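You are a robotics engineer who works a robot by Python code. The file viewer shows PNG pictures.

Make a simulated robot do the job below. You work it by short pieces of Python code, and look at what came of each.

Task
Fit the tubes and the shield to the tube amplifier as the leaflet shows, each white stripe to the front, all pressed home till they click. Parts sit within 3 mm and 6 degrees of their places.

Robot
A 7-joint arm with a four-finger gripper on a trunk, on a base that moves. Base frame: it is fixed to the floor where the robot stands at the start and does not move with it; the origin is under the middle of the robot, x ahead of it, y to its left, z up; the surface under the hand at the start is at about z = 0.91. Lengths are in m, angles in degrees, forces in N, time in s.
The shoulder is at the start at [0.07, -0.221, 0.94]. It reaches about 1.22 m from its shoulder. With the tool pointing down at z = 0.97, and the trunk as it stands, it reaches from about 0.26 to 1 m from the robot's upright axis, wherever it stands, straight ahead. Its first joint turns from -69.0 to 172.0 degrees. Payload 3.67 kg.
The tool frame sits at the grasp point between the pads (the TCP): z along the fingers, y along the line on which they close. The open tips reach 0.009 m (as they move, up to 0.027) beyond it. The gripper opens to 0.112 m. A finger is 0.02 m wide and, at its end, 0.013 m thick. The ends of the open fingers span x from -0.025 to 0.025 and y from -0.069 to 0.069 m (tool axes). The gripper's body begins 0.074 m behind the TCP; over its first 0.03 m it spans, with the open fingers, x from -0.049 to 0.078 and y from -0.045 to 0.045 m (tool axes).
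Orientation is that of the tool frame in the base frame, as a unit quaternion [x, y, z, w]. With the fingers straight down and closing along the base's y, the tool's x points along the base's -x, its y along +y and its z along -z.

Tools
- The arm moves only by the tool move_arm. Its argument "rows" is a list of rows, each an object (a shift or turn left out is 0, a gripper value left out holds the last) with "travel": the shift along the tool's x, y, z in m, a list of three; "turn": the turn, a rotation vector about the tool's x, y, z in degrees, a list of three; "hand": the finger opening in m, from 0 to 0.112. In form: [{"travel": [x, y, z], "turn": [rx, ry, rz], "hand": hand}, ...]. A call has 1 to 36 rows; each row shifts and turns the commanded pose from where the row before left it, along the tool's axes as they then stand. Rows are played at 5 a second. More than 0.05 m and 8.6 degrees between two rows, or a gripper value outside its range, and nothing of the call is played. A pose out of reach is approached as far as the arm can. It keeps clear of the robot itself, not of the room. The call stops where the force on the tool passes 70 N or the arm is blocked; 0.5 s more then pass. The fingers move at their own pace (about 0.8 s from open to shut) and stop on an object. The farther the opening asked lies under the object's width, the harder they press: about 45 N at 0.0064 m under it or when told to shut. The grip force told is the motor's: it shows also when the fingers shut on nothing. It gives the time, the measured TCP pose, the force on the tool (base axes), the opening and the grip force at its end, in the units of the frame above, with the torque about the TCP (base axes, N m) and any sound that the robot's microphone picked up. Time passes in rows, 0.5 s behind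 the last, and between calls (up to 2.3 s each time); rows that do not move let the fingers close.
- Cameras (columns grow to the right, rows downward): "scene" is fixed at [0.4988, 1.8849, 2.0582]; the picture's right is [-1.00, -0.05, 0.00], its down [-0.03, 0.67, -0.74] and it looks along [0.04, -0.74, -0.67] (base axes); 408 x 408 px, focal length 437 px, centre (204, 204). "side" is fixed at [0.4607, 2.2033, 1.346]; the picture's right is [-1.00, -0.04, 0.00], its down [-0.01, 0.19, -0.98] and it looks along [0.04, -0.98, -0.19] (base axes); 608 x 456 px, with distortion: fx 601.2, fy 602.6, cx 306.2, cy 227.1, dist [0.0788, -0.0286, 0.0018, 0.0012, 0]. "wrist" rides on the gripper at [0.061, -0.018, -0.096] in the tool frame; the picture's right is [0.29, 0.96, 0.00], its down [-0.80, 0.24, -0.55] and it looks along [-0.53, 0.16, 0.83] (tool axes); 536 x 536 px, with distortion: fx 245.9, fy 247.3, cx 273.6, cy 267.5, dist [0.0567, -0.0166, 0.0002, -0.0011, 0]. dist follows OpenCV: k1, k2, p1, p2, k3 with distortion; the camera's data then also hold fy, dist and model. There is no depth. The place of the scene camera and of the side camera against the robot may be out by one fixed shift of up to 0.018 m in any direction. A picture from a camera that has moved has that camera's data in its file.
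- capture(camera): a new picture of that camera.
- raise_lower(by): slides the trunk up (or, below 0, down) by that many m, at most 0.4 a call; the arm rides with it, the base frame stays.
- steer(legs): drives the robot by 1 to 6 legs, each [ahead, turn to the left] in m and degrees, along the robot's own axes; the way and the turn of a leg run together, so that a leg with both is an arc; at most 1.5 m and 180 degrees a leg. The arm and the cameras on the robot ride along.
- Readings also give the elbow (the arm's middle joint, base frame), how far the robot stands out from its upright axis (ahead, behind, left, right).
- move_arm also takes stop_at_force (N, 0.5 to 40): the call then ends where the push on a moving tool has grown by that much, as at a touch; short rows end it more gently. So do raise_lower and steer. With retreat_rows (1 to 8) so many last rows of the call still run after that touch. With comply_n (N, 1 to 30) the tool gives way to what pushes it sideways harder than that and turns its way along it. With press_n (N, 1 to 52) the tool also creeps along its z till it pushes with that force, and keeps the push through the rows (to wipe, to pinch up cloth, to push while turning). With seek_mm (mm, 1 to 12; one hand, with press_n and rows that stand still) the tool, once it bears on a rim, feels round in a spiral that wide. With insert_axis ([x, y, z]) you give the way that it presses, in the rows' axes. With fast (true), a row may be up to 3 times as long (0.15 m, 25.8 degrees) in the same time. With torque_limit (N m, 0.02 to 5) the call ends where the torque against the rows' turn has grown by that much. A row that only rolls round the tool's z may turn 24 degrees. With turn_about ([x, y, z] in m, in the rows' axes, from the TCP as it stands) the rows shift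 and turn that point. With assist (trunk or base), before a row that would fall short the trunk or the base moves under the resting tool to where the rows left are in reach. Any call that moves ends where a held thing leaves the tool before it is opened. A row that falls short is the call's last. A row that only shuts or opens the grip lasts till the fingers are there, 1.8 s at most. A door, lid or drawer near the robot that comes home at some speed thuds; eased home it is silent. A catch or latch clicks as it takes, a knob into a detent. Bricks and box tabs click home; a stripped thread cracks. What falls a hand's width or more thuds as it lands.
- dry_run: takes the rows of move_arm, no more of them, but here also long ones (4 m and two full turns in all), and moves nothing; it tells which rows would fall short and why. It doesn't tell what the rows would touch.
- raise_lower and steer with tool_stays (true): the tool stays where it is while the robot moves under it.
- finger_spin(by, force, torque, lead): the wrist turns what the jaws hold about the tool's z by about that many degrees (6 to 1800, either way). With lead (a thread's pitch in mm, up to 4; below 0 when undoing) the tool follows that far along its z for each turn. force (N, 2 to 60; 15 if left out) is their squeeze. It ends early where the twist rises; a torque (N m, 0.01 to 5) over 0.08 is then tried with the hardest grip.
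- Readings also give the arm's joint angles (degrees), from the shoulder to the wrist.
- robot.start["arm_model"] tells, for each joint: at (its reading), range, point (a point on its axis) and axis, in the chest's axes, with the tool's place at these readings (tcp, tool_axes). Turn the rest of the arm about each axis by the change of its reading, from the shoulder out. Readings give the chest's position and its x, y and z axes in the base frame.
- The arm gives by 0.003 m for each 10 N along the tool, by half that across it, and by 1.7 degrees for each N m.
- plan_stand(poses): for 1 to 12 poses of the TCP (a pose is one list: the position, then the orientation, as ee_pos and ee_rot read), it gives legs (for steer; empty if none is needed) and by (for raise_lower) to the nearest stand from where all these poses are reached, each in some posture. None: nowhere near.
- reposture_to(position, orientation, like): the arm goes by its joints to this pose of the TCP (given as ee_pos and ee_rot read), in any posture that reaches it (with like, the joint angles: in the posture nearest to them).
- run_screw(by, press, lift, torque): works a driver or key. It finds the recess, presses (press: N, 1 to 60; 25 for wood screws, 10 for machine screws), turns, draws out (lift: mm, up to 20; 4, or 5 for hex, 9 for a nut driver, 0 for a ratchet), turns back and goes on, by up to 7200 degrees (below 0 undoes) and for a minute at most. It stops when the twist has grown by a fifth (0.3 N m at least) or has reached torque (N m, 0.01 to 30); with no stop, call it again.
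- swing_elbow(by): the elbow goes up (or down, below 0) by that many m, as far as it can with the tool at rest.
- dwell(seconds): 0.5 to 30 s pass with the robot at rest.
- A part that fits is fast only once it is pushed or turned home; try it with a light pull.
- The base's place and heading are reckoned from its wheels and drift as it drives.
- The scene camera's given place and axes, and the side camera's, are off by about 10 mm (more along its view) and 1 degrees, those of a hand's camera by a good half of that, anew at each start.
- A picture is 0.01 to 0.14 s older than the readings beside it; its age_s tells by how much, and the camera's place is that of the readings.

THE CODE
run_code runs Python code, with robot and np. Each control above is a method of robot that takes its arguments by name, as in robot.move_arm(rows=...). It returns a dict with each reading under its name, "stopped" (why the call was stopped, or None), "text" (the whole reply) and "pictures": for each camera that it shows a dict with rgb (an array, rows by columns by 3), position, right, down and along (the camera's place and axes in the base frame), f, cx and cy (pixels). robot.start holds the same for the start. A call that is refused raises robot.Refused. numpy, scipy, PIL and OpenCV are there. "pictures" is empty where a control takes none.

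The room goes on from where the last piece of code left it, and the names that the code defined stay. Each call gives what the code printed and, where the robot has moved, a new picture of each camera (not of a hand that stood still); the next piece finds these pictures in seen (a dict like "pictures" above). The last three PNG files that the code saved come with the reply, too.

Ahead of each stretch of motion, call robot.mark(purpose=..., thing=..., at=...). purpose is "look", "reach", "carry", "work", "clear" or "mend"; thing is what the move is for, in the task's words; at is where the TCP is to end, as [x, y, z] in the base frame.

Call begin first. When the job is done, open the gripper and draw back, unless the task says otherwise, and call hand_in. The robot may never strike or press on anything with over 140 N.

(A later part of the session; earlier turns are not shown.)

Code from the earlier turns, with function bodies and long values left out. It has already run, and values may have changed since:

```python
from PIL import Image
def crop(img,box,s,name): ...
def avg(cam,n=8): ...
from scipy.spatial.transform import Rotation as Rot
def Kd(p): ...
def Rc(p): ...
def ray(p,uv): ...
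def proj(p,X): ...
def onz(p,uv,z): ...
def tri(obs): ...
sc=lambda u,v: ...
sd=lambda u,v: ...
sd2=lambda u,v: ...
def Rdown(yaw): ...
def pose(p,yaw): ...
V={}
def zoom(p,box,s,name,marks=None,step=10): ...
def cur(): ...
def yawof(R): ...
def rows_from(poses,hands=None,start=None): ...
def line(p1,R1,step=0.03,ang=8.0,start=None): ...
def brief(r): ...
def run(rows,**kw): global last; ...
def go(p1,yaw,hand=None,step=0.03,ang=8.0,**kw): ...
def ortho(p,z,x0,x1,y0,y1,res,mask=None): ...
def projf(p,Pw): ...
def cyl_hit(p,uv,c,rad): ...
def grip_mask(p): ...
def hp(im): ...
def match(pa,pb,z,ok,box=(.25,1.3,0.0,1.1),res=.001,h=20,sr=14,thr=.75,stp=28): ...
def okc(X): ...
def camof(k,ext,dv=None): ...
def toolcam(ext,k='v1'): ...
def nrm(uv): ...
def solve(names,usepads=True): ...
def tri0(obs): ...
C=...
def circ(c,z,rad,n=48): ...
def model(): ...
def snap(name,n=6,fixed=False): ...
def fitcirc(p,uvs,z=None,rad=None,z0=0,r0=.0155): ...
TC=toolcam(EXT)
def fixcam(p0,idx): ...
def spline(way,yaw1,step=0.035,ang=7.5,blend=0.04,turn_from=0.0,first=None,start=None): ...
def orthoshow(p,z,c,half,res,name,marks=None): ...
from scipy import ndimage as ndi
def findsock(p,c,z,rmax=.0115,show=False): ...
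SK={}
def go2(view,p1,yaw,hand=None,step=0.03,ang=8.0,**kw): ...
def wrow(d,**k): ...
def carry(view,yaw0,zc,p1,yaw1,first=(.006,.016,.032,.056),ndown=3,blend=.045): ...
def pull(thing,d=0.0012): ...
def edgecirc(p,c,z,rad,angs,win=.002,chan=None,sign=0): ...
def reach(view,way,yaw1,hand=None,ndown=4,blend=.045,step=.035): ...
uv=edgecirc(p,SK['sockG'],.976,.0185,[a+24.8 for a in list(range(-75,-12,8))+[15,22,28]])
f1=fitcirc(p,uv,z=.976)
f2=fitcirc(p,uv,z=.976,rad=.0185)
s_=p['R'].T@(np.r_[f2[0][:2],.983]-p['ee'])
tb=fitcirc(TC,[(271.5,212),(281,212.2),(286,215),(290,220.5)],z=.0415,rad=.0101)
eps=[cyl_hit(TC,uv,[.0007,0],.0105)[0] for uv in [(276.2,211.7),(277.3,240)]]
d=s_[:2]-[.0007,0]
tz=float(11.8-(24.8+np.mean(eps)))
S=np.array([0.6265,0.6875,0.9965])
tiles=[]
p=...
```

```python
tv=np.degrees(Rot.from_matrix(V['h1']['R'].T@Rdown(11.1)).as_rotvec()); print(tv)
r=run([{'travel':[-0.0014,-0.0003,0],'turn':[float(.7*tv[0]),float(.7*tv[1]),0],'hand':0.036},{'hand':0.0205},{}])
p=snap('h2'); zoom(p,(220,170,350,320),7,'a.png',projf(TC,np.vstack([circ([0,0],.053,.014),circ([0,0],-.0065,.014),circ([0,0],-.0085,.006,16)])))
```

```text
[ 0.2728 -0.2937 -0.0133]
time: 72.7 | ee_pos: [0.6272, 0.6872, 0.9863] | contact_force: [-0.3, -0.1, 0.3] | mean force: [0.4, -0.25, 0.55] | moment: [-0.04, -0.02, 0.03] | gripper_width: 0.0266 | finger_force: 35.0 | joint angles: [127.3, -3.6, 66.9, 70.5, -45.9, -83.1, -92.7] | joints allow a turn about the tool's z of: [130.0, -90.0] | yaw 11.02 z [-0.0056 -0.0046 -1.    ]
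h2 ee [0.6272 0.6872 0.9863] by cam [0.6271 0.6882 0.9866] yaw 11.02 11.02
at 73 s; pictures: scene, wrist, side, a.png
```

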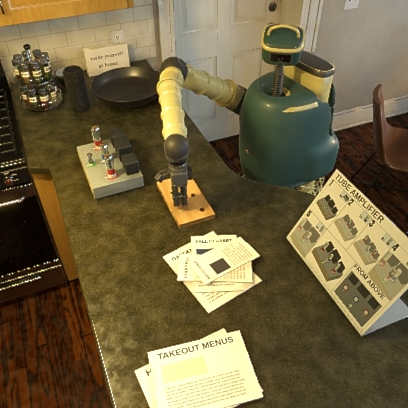

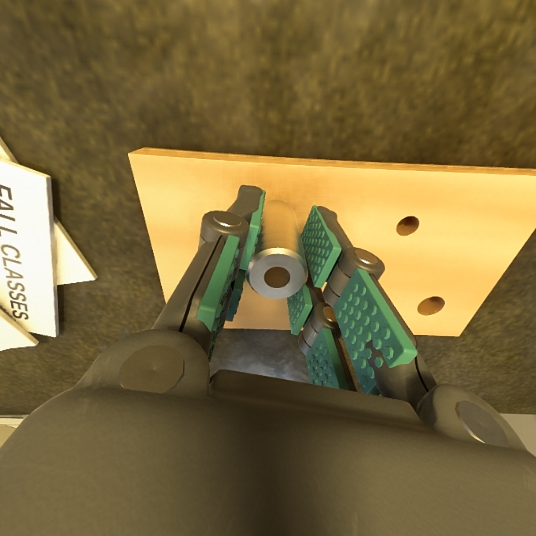

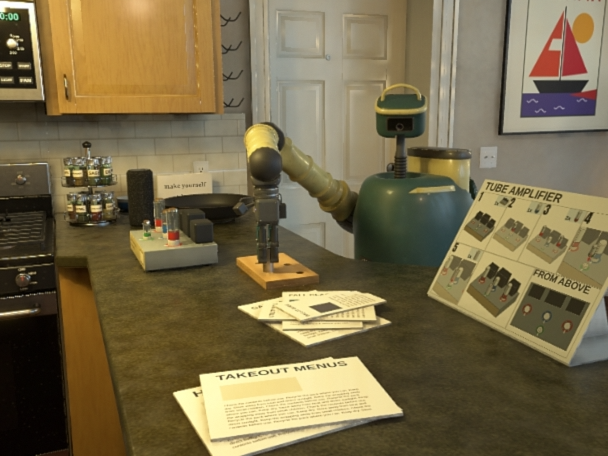

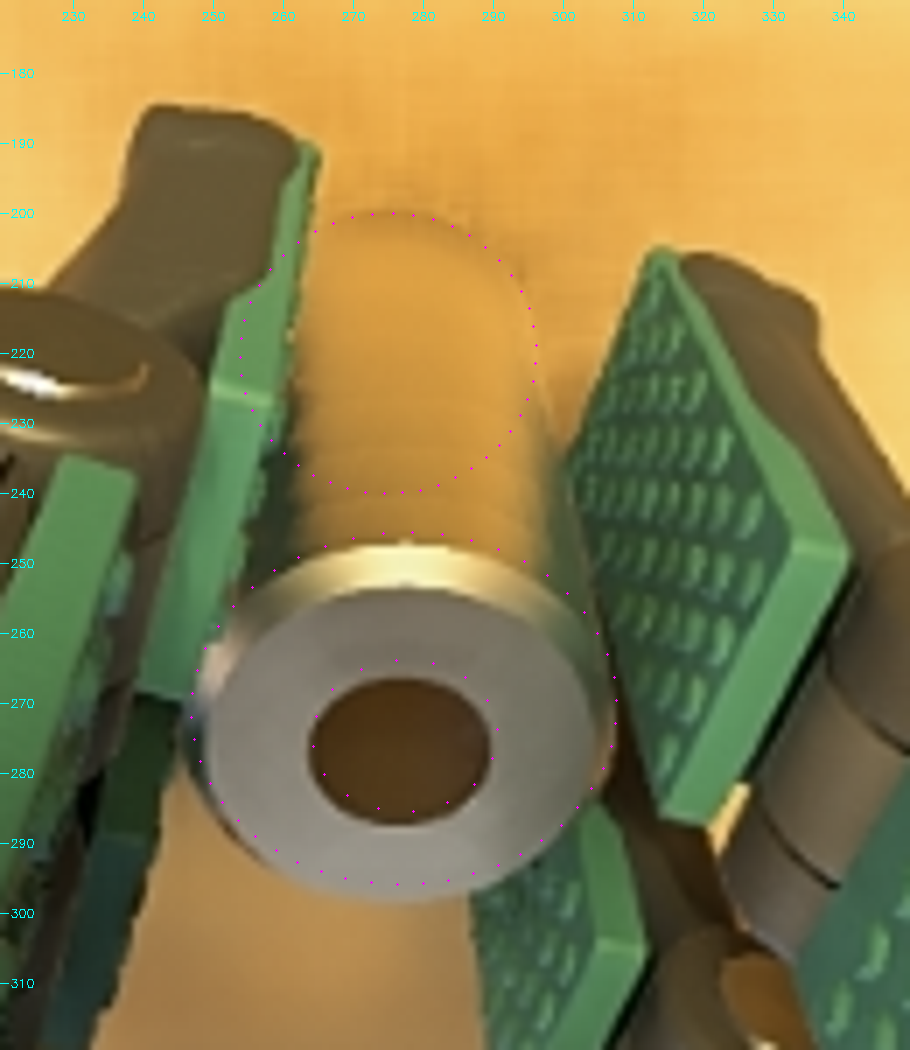

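```python
rows,ps=carry('h2',11.02,1.165,[0.9965,0.4868,1.102],11.0)
Rm=Rot.from_matrix([V['h2']['R'],Rdown(11.02)]).mean().as_matrix(); rows=rows_from(ps,start=(V['h2']['ee'],Rm))
print(np.array([q for q,_ in ps])[-7:])
t=robot.dry_run(rows=rows)['text']; print(len(rows),t)
if t.startswith('every'):
    robot.mark(purpose='carry',thing='shield',at=[0.9965,0.4868,1.102]); run(rows)
    p=snap('h3',fixed=True)
    zoom(p,(230,140,330,300),7,'a.png',np.vstack([projf(p,np.vstack([circ(SK['sockG'],1.022,.010),circ(SK['sockG'],.976,.0185)])),projf(TC,circ([0,0],.053,.014))]))
    zoom(V['h3']['side'],(120,175,200,255),10,'c.png')
```

```text
[[0.8711 0.555  1.165 ]
 [0.9017 0.5383 1.165 ]
 [0.9323 0.5217 1.165 ]
 [0.9629 0.505  1.1648]
 [0.9908 0.4899 1.1528]
 [0.9965 0.4868 1.1194]
 [0.9965 0.4868 1.102 ]]
21 every row is in reach
time: 77.4 | ee_pos: [0.994, 0.4887, 1.1034] | contact_force: [0.1, -0.5, 0.0] | moment: [0.05, 0.0, -0.04] | gripper_width: 0.0266 | finger_force: 26.7 | joint angles: [125.6, 15.2, 62.1, 51.2, -53.1, -99.5, -125.6] | joints allow a turn about the tool's z of: [330.0, -50.0] | yaw 11.02 z [-0.0036 -0.0044 -1.    ]
h3 ee [0.994  0.4887 1.1034] by cam [0.9954 0.4886 1.102 ] yaw 11.02 11.04
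at 77 s; pictures: scene, wrist, side, a.png, c.png
```

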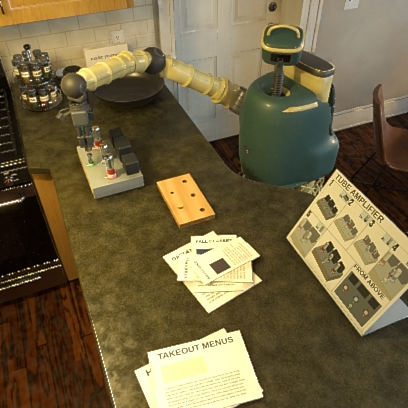

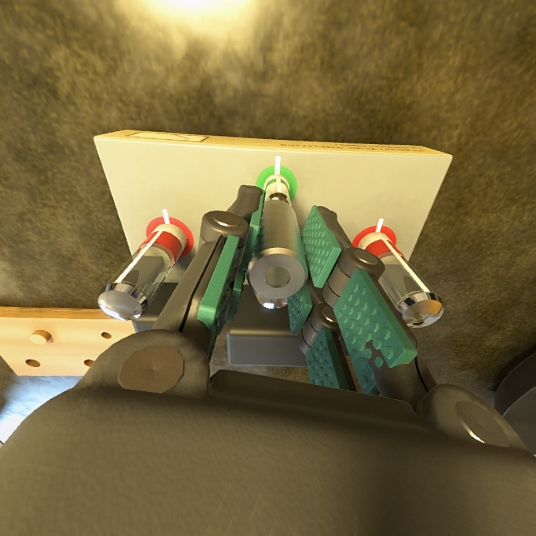

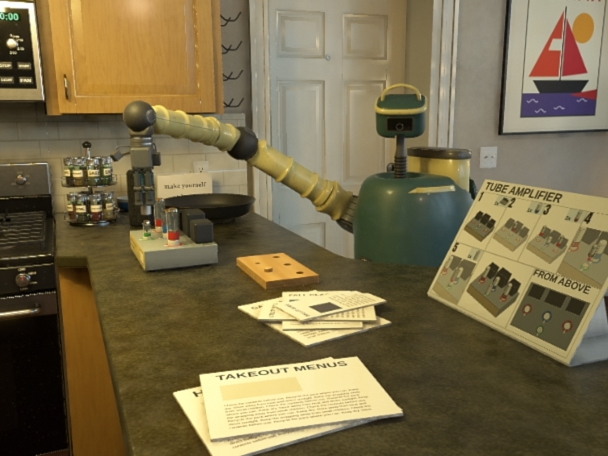

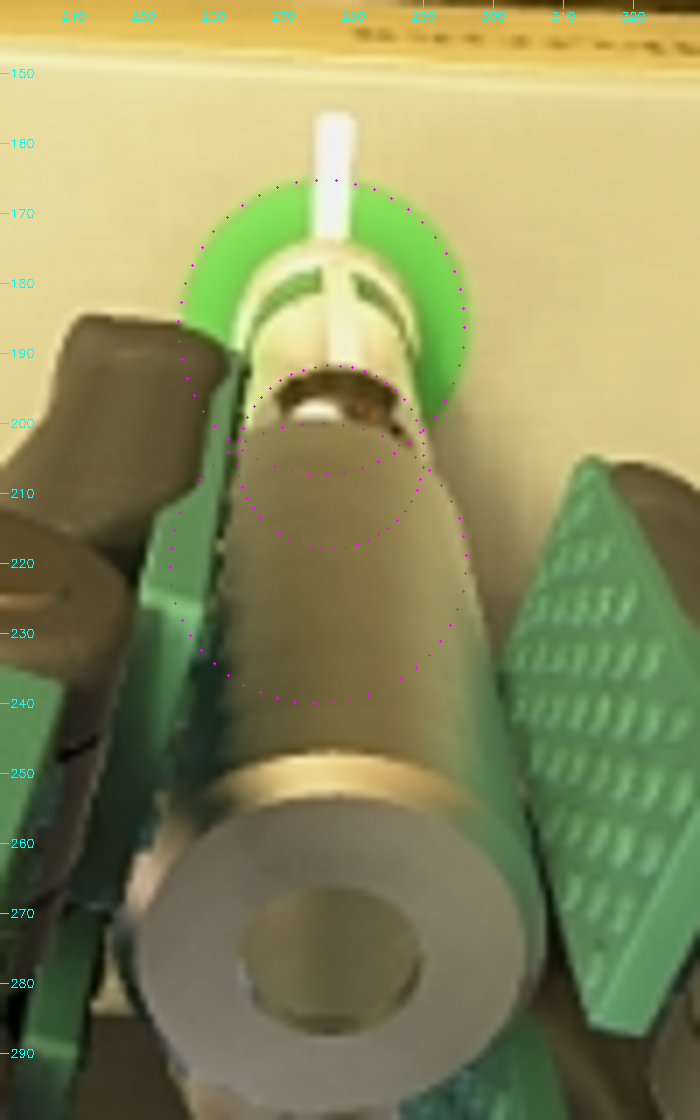

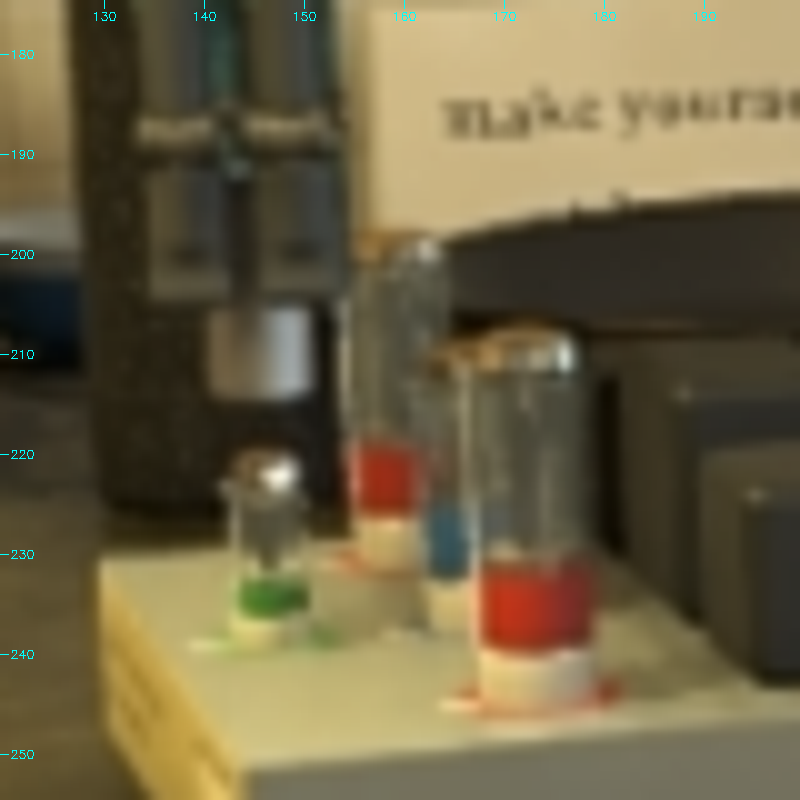

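```python
uv=edgecirc(p,SK['sockG'],.976,.0185,[a+24.8 for a in list(range(-90,-12,8))+list(range(16,85,8))],chan=[-1,1,0]); f1=fitcirc(p,uv,z=.976); print(f1)
for z in (1.022,.98): print(p['R'].T@(np.r_[f1[0][:2],z]-p['ee']))
g1=p['R'].T@(np.r_[f1[0][:2],1.035]-p['ee']); g2=p['R'].T@(np.r_[f1[0][:2],.992]-p['ee']); b=np.array([0.0001,0,.053])
d1=g1-b; d2=g2-g1; print(d1,d2); assert np.linalg.norm(d1[:2])<.004
rows=[{'travel':[float(d1[0]),float(d1[1]),.003]}]+[{'travel':[0,0,float((d1[2]-.003)/3)]}]*3+[{'travel':[float(a) for a in d2/9]}]*9
robot.mark(purpose='carry',thing='shield',at=[0.9962,0.487,1.045])
run(rows,stop_at_force=6)
p=snap('h4',fixed=True)
zoom(p,(230,150,330,300),7,'a.png',np.vstack([projf(p,np.vstack([circ(SK['sockG'],.976,.0117),circ(SK['sockG'],.976,.0185)])),projf(TC,circ([0,0],.053,.014))]))
zoom(V['h4']['side'],(120,175,200,255),10,'c.png')
```

```text
(array([0.9963, 0.4867, 0.0185]), np.float64(0.04))
[0.0015 0.002  0.0807]
[0.0017 0.0019 0.1227]
[0.0014 0.002  0.0147] [ 0.0002 -0.0001  0.043 ]
time: 80.3 | ee_pos: [0.9968, 0.4847, 1.0445] | contact_force: [-0.1, -0.3, -0.7] | moment: [-0.01, -0.04, -0.05] | gripper_width: 0.0266 | finger_force: 26.9 | joint angles: [124.5, 17.8, 60.3, 57.9, -53.4, -94.1, -123.3] | joints allow a turn about the tool's z of: [330.0, -50.0] | yaw 11.02 z [-0.0038 -0.0024 -1.    ]
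h4 ee [0.9968 0.4847 1.0445] by cam [0.9972 0.4851 1.0444] yaw 11.02 11.0
at 80 s; pictures: scene, wrist, side, a.png, c.png
```

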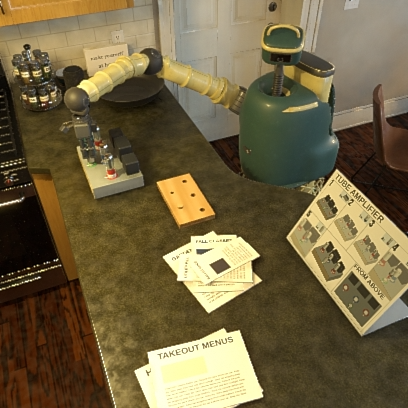

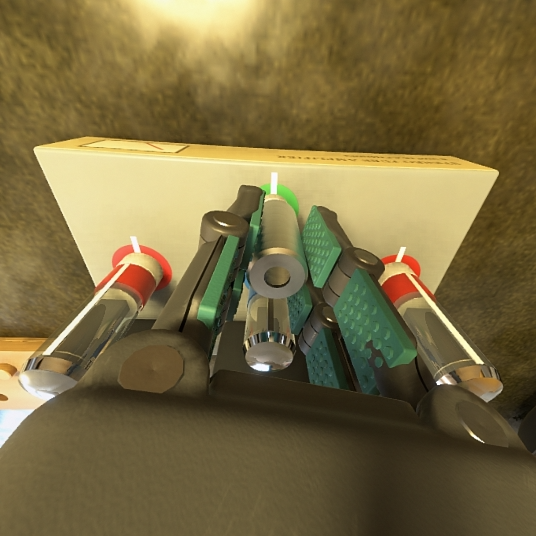

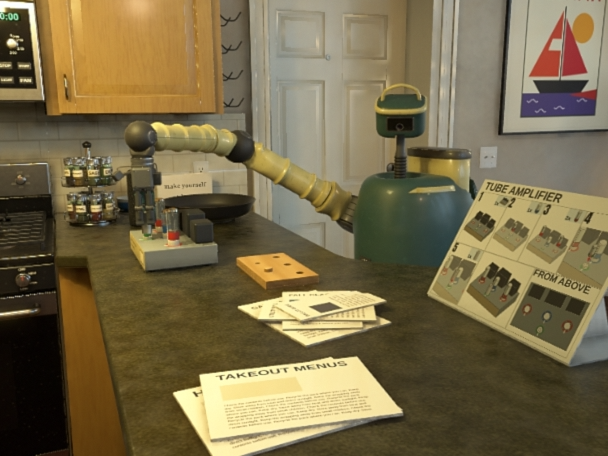

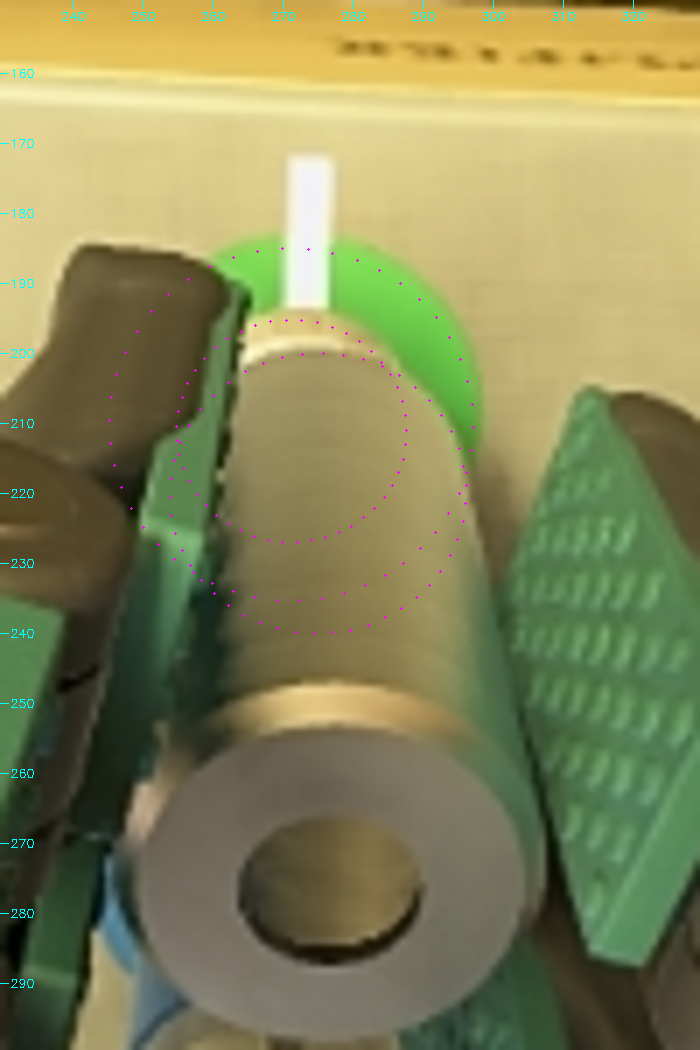

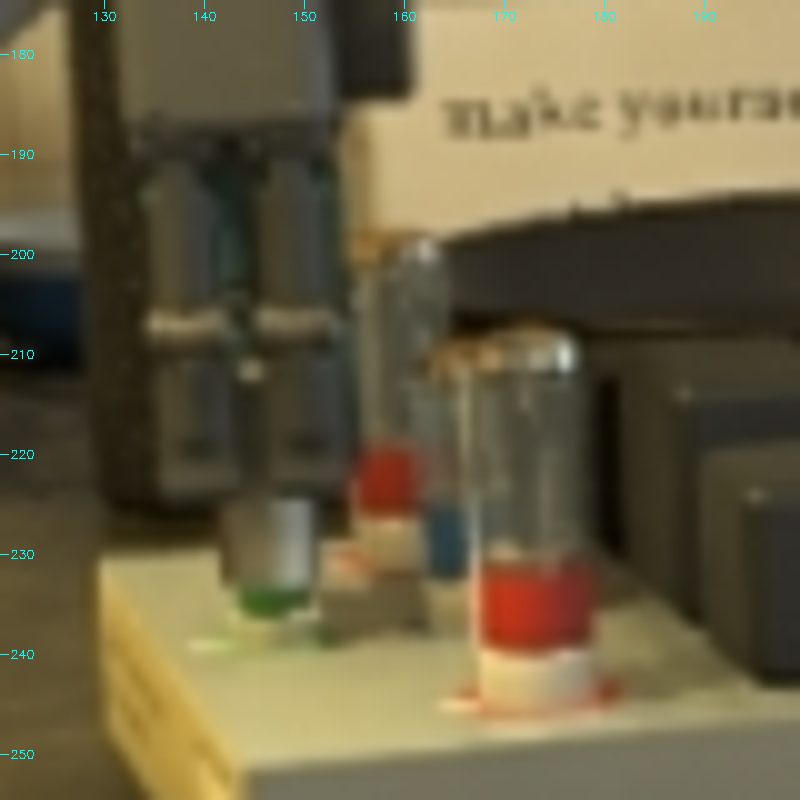

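```python
uv=edgecirc(p,SK['sockG']+[.0013,-.0003,0],.976,.0185,[a+24.8 for a in list(range(-90,-12,6))+[14,20]],chan=[-1,1,0]); f1=fitcirc(p,uv,z=.976); f2=fitcirc(p,uv,z=.976,rad=.0185); print(f1,f2)
g=p['R'].T@(np.r_[f2[0][:2],.98]-p['ee']); d=g-[0.0002,-0.0002,.053]; print(d); assert np.linalg.norm(d[:2])<.0025
robot.mark(purpose='work',thing='shield',at=[0.9968,0.4865,1.028])
run([{'travel':[float(d[0]),float(d[1]),0.002]}]+[{'travel':[0,0,0.003]}]*4+[{'travel':[0,0,0.0017]}]*10,stop_at_force=22)
p=snap('h5',fixed=True)
zoom(p,(230,150,330,300),7,'a.png'); zoom(V['h5']['side'],(120,175,200,255),10,'c.png')
```

```text
(array([0.9975, 0.487 , 0.0184]), np.float64(0.03)) (array([ 0.9974,  0.4871, -0.    ]), np.float64(0.04))
[ 0.0009 -0.0019  0.0114]
time: 83.7 | ee_pos: [0.9962, 0.4863, 1.0219] | contact_force: [-1.0, -1.5, 15.6] | moment: [-0.03, 0.04, 0.0] | gripper_width: 0.0266 | finger_force: 27.6 | joint angles: [123.4, 18.6, 60.4, 59.9, -54.4, -92.1, -122.3] | joints allow a turn about the tool's z of: [330.0, -50.0] | heard: snap | yaw 10.90 z [ 0.0018  0.0022 -1.    ]
h5 ee [0.9962 0.4863 1.0219] by cam [0.9947 0.4867 1.0221] yaw 10.9 11.0
at 84 s; pictures: scene, wrist, side, a.png, c.png
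```

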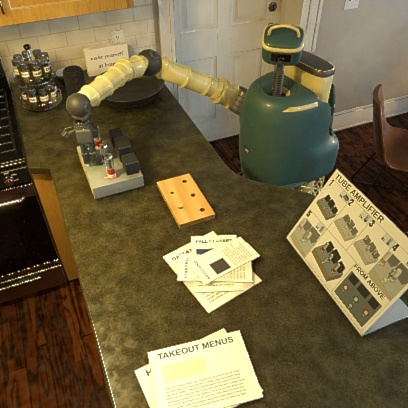

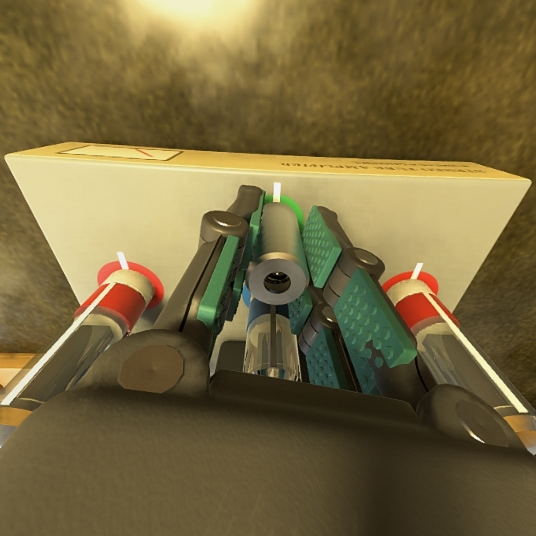

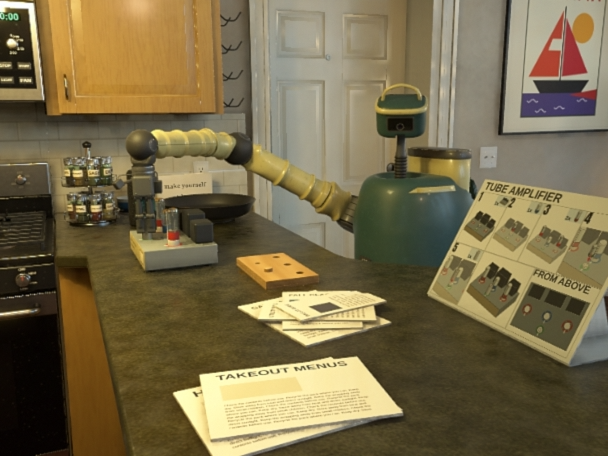

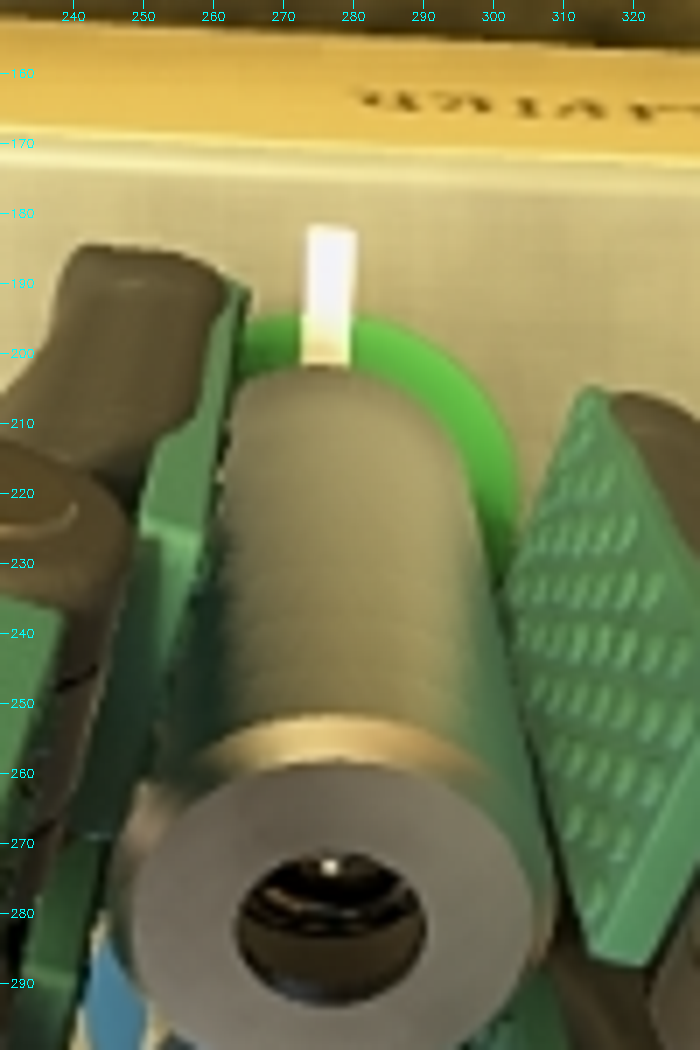

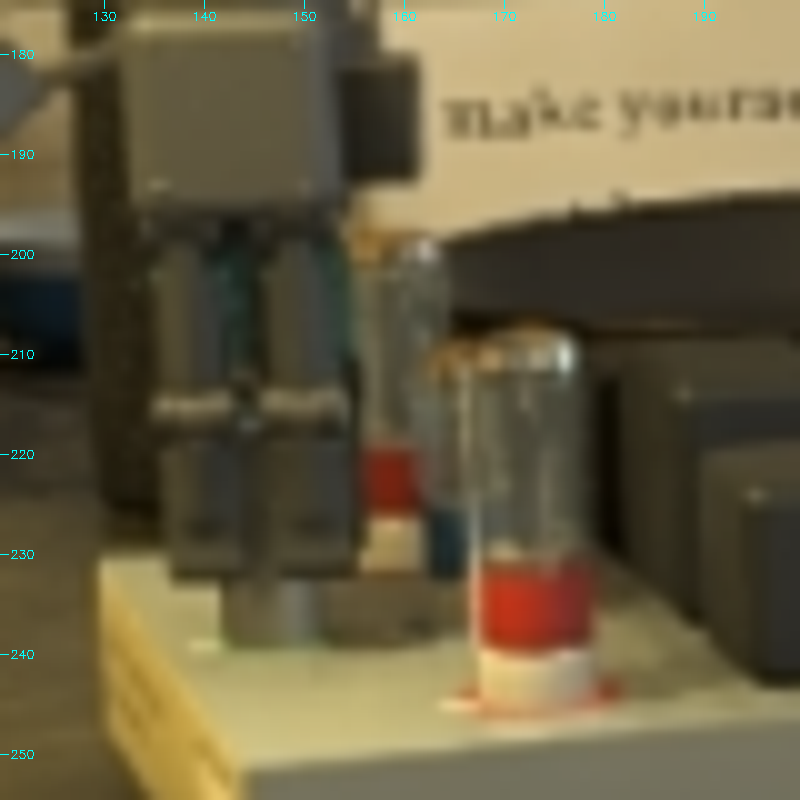

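```python
ok=pull('shield',.0032); print(ok)
```

```text
time: 84.6 | ee_pos: [0.9962, 0.4863, 1.0217] | contact_force: [-0.4, -1.8, 6.0] | mean force: [-0.55, -2.13, 5.6] | moment: [-0.02, 0.02, -0.03] | gripper_width: 0.0266 | finger_force: 26.6 | joint angles: [123.5, 18.6, 60.4, 59.9, -54.3, -92.2, -122.3] | joints allow a turn about the tool's z of: [330.0, -50.0] | yaw 10.90 z [ 0.  0. -1.]
False
at 85 s; pictures: scene, wrist, side
```

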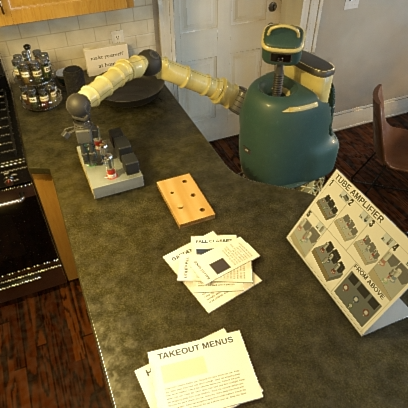

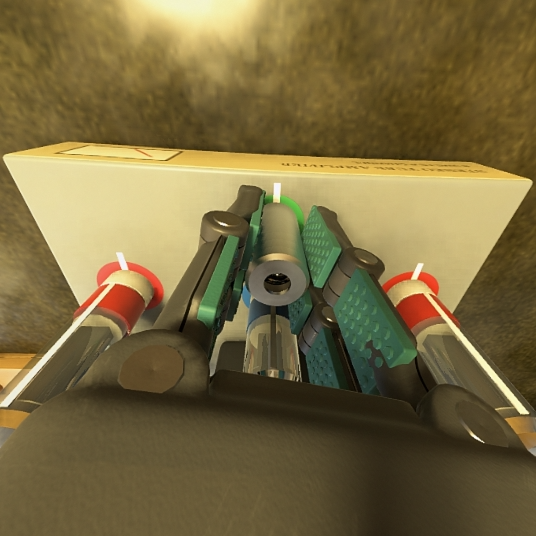

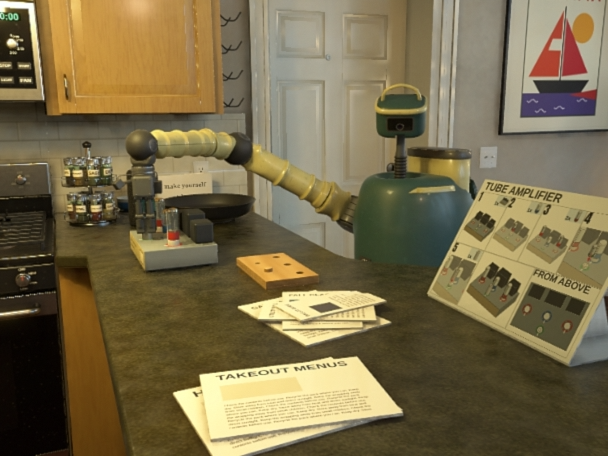

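```python
ok=pull('shield',.0018); print(ok)
if ok:
    robot.mark(purpose='clear',thing='shield',at=[0.9965,0.4865,1.16])
    run([{'hand':0.045},{'travel':[0,0,-0.012]},{'travel':[0,0,-0.03]},{'travel':[0,0,-0.035]},{'travel':[0,0,-0.035],'hand':0.10},{'travel':[0,0,-0.025]}])
    p=snap('end',fixed=True)
    zoom(p,(120,110,440,320),4,'a.png'); zoom(V['end']['side'],(120,175,230,280),8,'c.png')
```

```text
time: 85.5 | ee_pos: [0.9963, 0.4863, 1.0217] | contact_force: [-2.7, -2.5, -1.4] | mean force: [-2.23, -3.17, -1.54] | moment: [0.0, 0.02, -0.01] | gripper_width: 0.0266 | finger_force: 26.8 | joint angles: [123.5, 18.5, 60.3, 59.9, -54.2, -92.3, -122.3] | joints allow a turn about the tool's z of: [330.0, -50.0] | yaw 11.02 z [-0.002  -0.0002 -1.    ]
True
time: 88.1 | ee_pos: [0.998, 0.4884, 1.1615] | contact_force: [0.1, 0.8, -0.1] | moment: [-0.01, 0.01, -0.01] | gripper_width: 0.1003 | finger_force: 0.2 | joint angles: [126.9, 11.5, 61.9, 41.8, -51.7, -104.9, -129.6] | joints allow a turn about the tool's z of: [320.0, -40.0] | yaw 10.91 z [-0.0065  0.0054 -1.    ]
end ee [0.998  0.4884 1.1615] by cam [0.9982 0.4883 1.161 ] yaw 10.91 11.03
at 88 s; pictures: scene, wrist, side, a.png, c.png
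```

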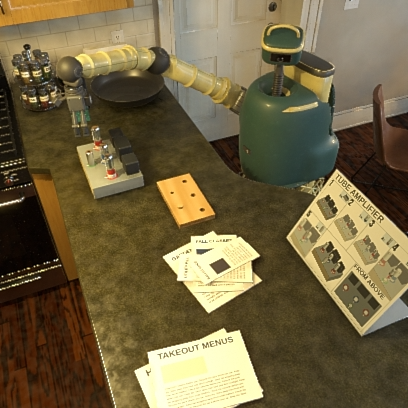

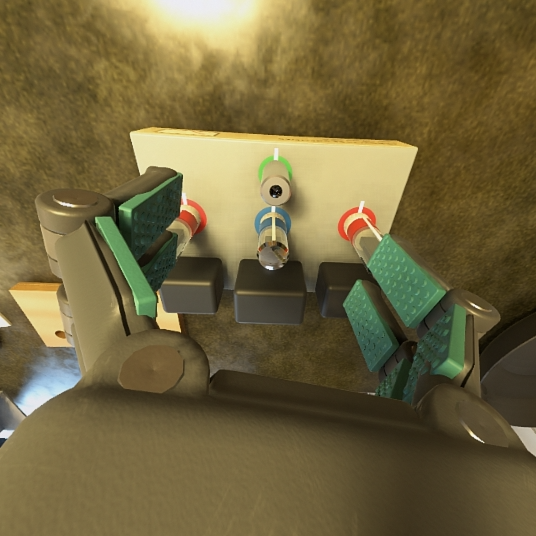

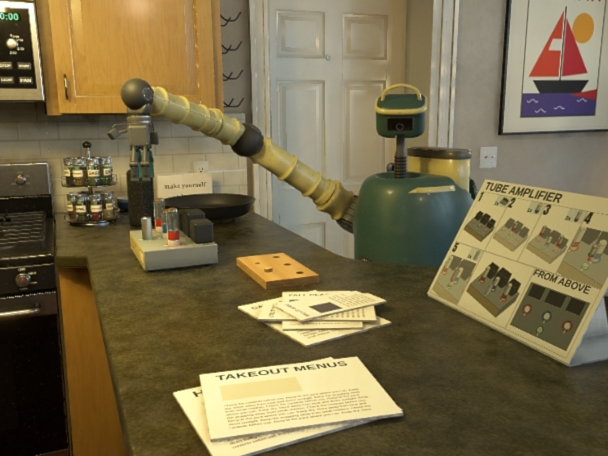

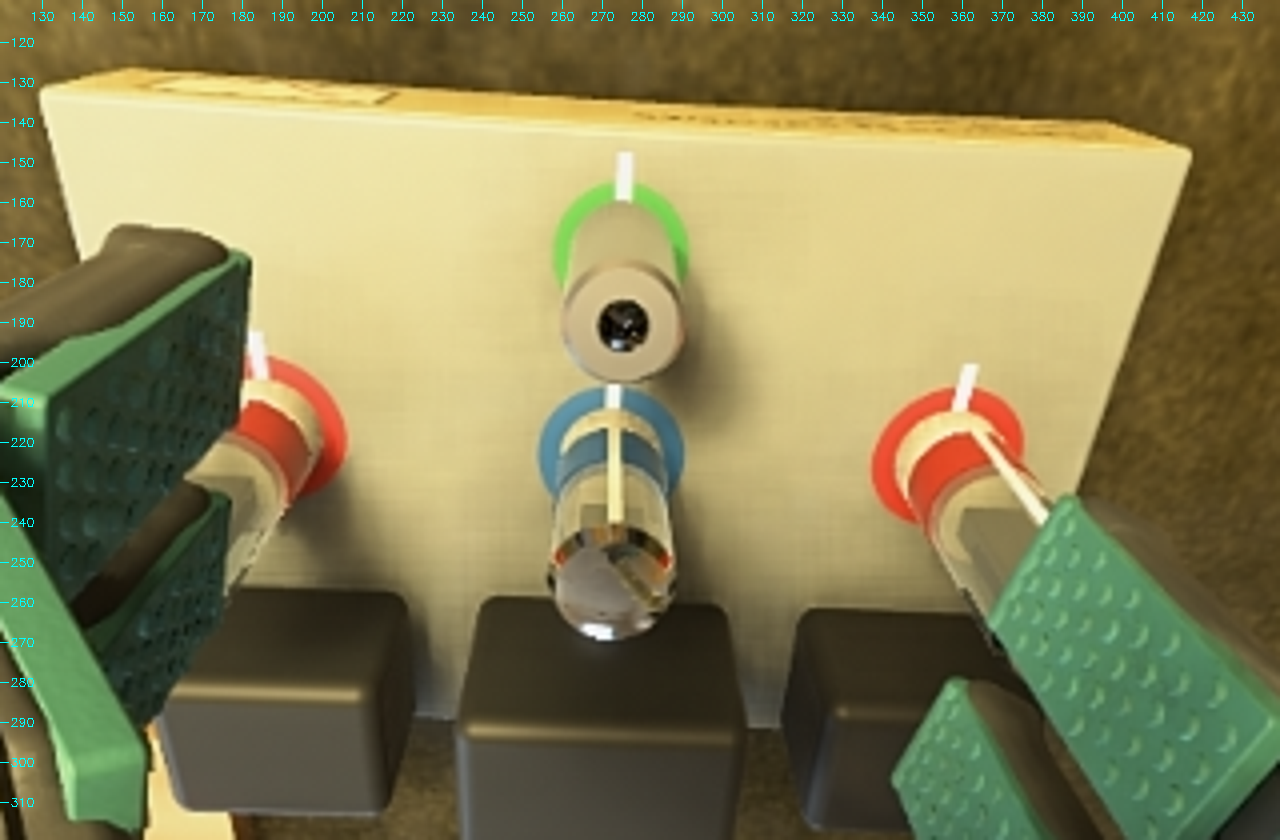

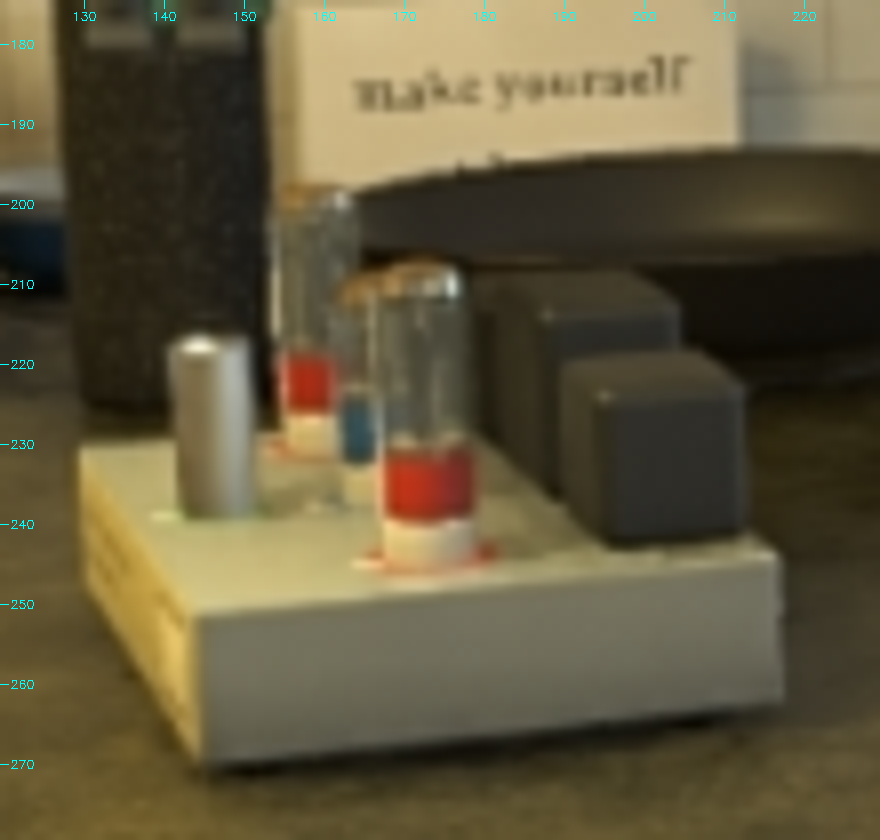

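```python
tiles=[]
for vn,k,rad,z0,z1,rr in (('h5','sockR2',.0165,.990,1.066,.0228),('end','sockB',.0165,.990,1.047,.0228),('g5','sockG',.0105,.984,1.021,.0185),('h5','sockR1',.0165,.990,1.066,.0228)):
    q=C[vn]; an=[a+24.8 for a in list(range(-50,-12,6))+list(range(14,52,6))]
    uv=edgecirc(q,SK[k],.976,rr,an,win=.0028); c=fitcirc(q,uv,z=.976,rad=rr); print(k,c); c=c[0]
    X=np.array([[c[0]+rad*np.cos(np.radians(24.8+a)),c[1]+rad*np.sin(np.radians(24.8+a)),z] for a in(-6,0,6) for z in np.linspace(z0,z1,8)])
    m=projf(q,X); cc=m[9].astype(int); zoom(q,(cc[0]-25,cc[1]-25,cc[0]+25,cc[1]+25),10,'t.png',m); tiles.append(np.array(Image.open('t.png')))
import os; os.remove('t.png')
Image.fromarray(np.vstack([np.hstack(tiles[:2]),np.hstack(tiles[2:])])).save('a.png')
```

```text
sockR2 (array([ 0.9038,  0.5573, -0.    ]), np.float64(0.08))
sockB (array([ 0.9433,  0.4621, -0.    ]), np.float64(0.09))
sockG (array([ 0.9968,  0.4871, -0.    ]), np.float64(0.05))
sockR1 (array([ 0.99  ,  0.3711, -0.    ]), np.float64(0.06))
at 88 s; pictures: a.png
```

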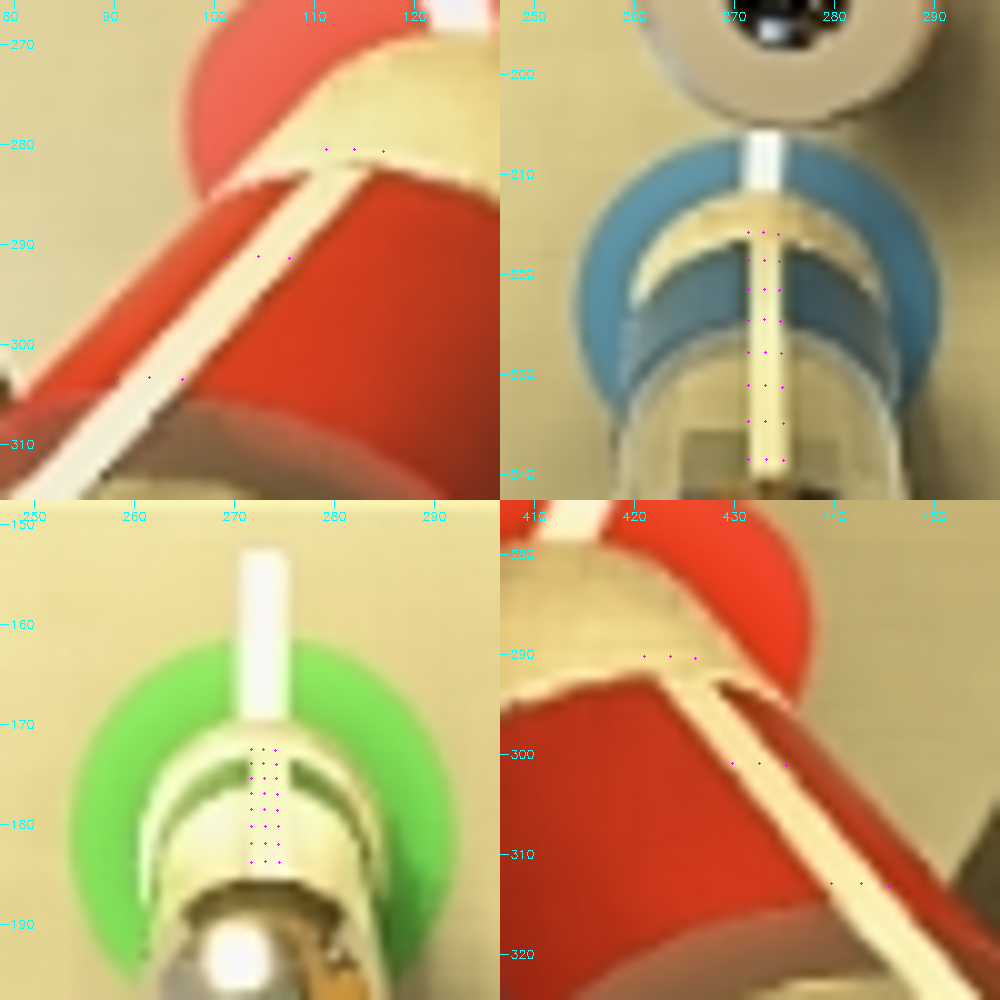

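```python
tiles=[]
for vn in ('g5','h3'):
    q=C[vn]; uv=edgecirc(q,SK['sockG'],.976,.0185,[a+24.8 for a in list(range(-90,-12,6))+list(range(16,85,6))],chan=[-1,1,0]); c=fitcirc(q,uv,z=.976)[0]
    an=np.arange(-85,85.1,.25); g=q['rgb'].astype(float)[...,0]
    zs=np.arange(.978,1.0,.0001); img=np.array([ndi.map_coordinates(g,projf(q,np.c_[c[0]+.0102*np.cos(np.radians(24.8+an)),c[1]+.0102*np.sin(np.radians(24.8+an)),np.full(len(an),z)])[:,::-1].T,order=3) for z in zs])
    tiles.append(np.clip(img,0,255).astype(np.uint8))
    i=np.argmin(img[:,(abs(an)>18)&(abs(an)<35)].mean(1)); pr=img[i-10:i+11].mean(0); th=(pr[abs(an)<8].max()+pr[(abs(an)>20)&(abs(an)<30)].mean())/2
    on=an[(pr>th)&(abs(an)<25)]; print(vn,c,zs[i],'stripe from',on.min(),'to',on.max(),'centre',on.mean())
Image.fromarray(np.vstack(tiles)).save('a.png')
```

```text
g5 [0.9968 0.487  0.0184] 0.9911999999999985 stripe from -12.5 to 6.5 centre -3.0
h3 [0.9963 0.4868 0.0185] 0.9918999999999984 stripe from -14.5 to 7.0 centre -3.75
at 88 s; pictures: a.png
```

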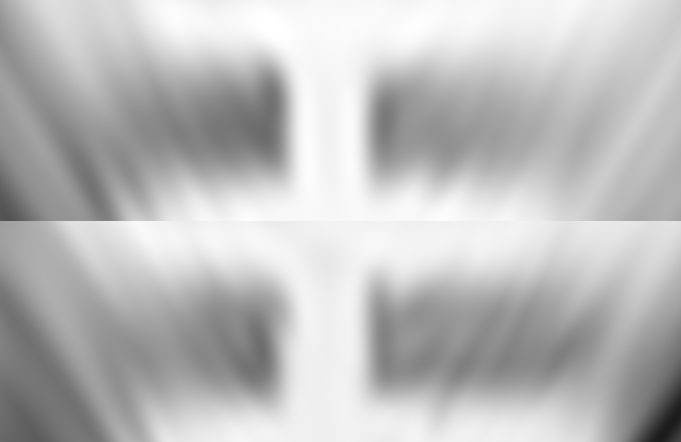

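Request:
hand_in()

```text
Handed in.
```

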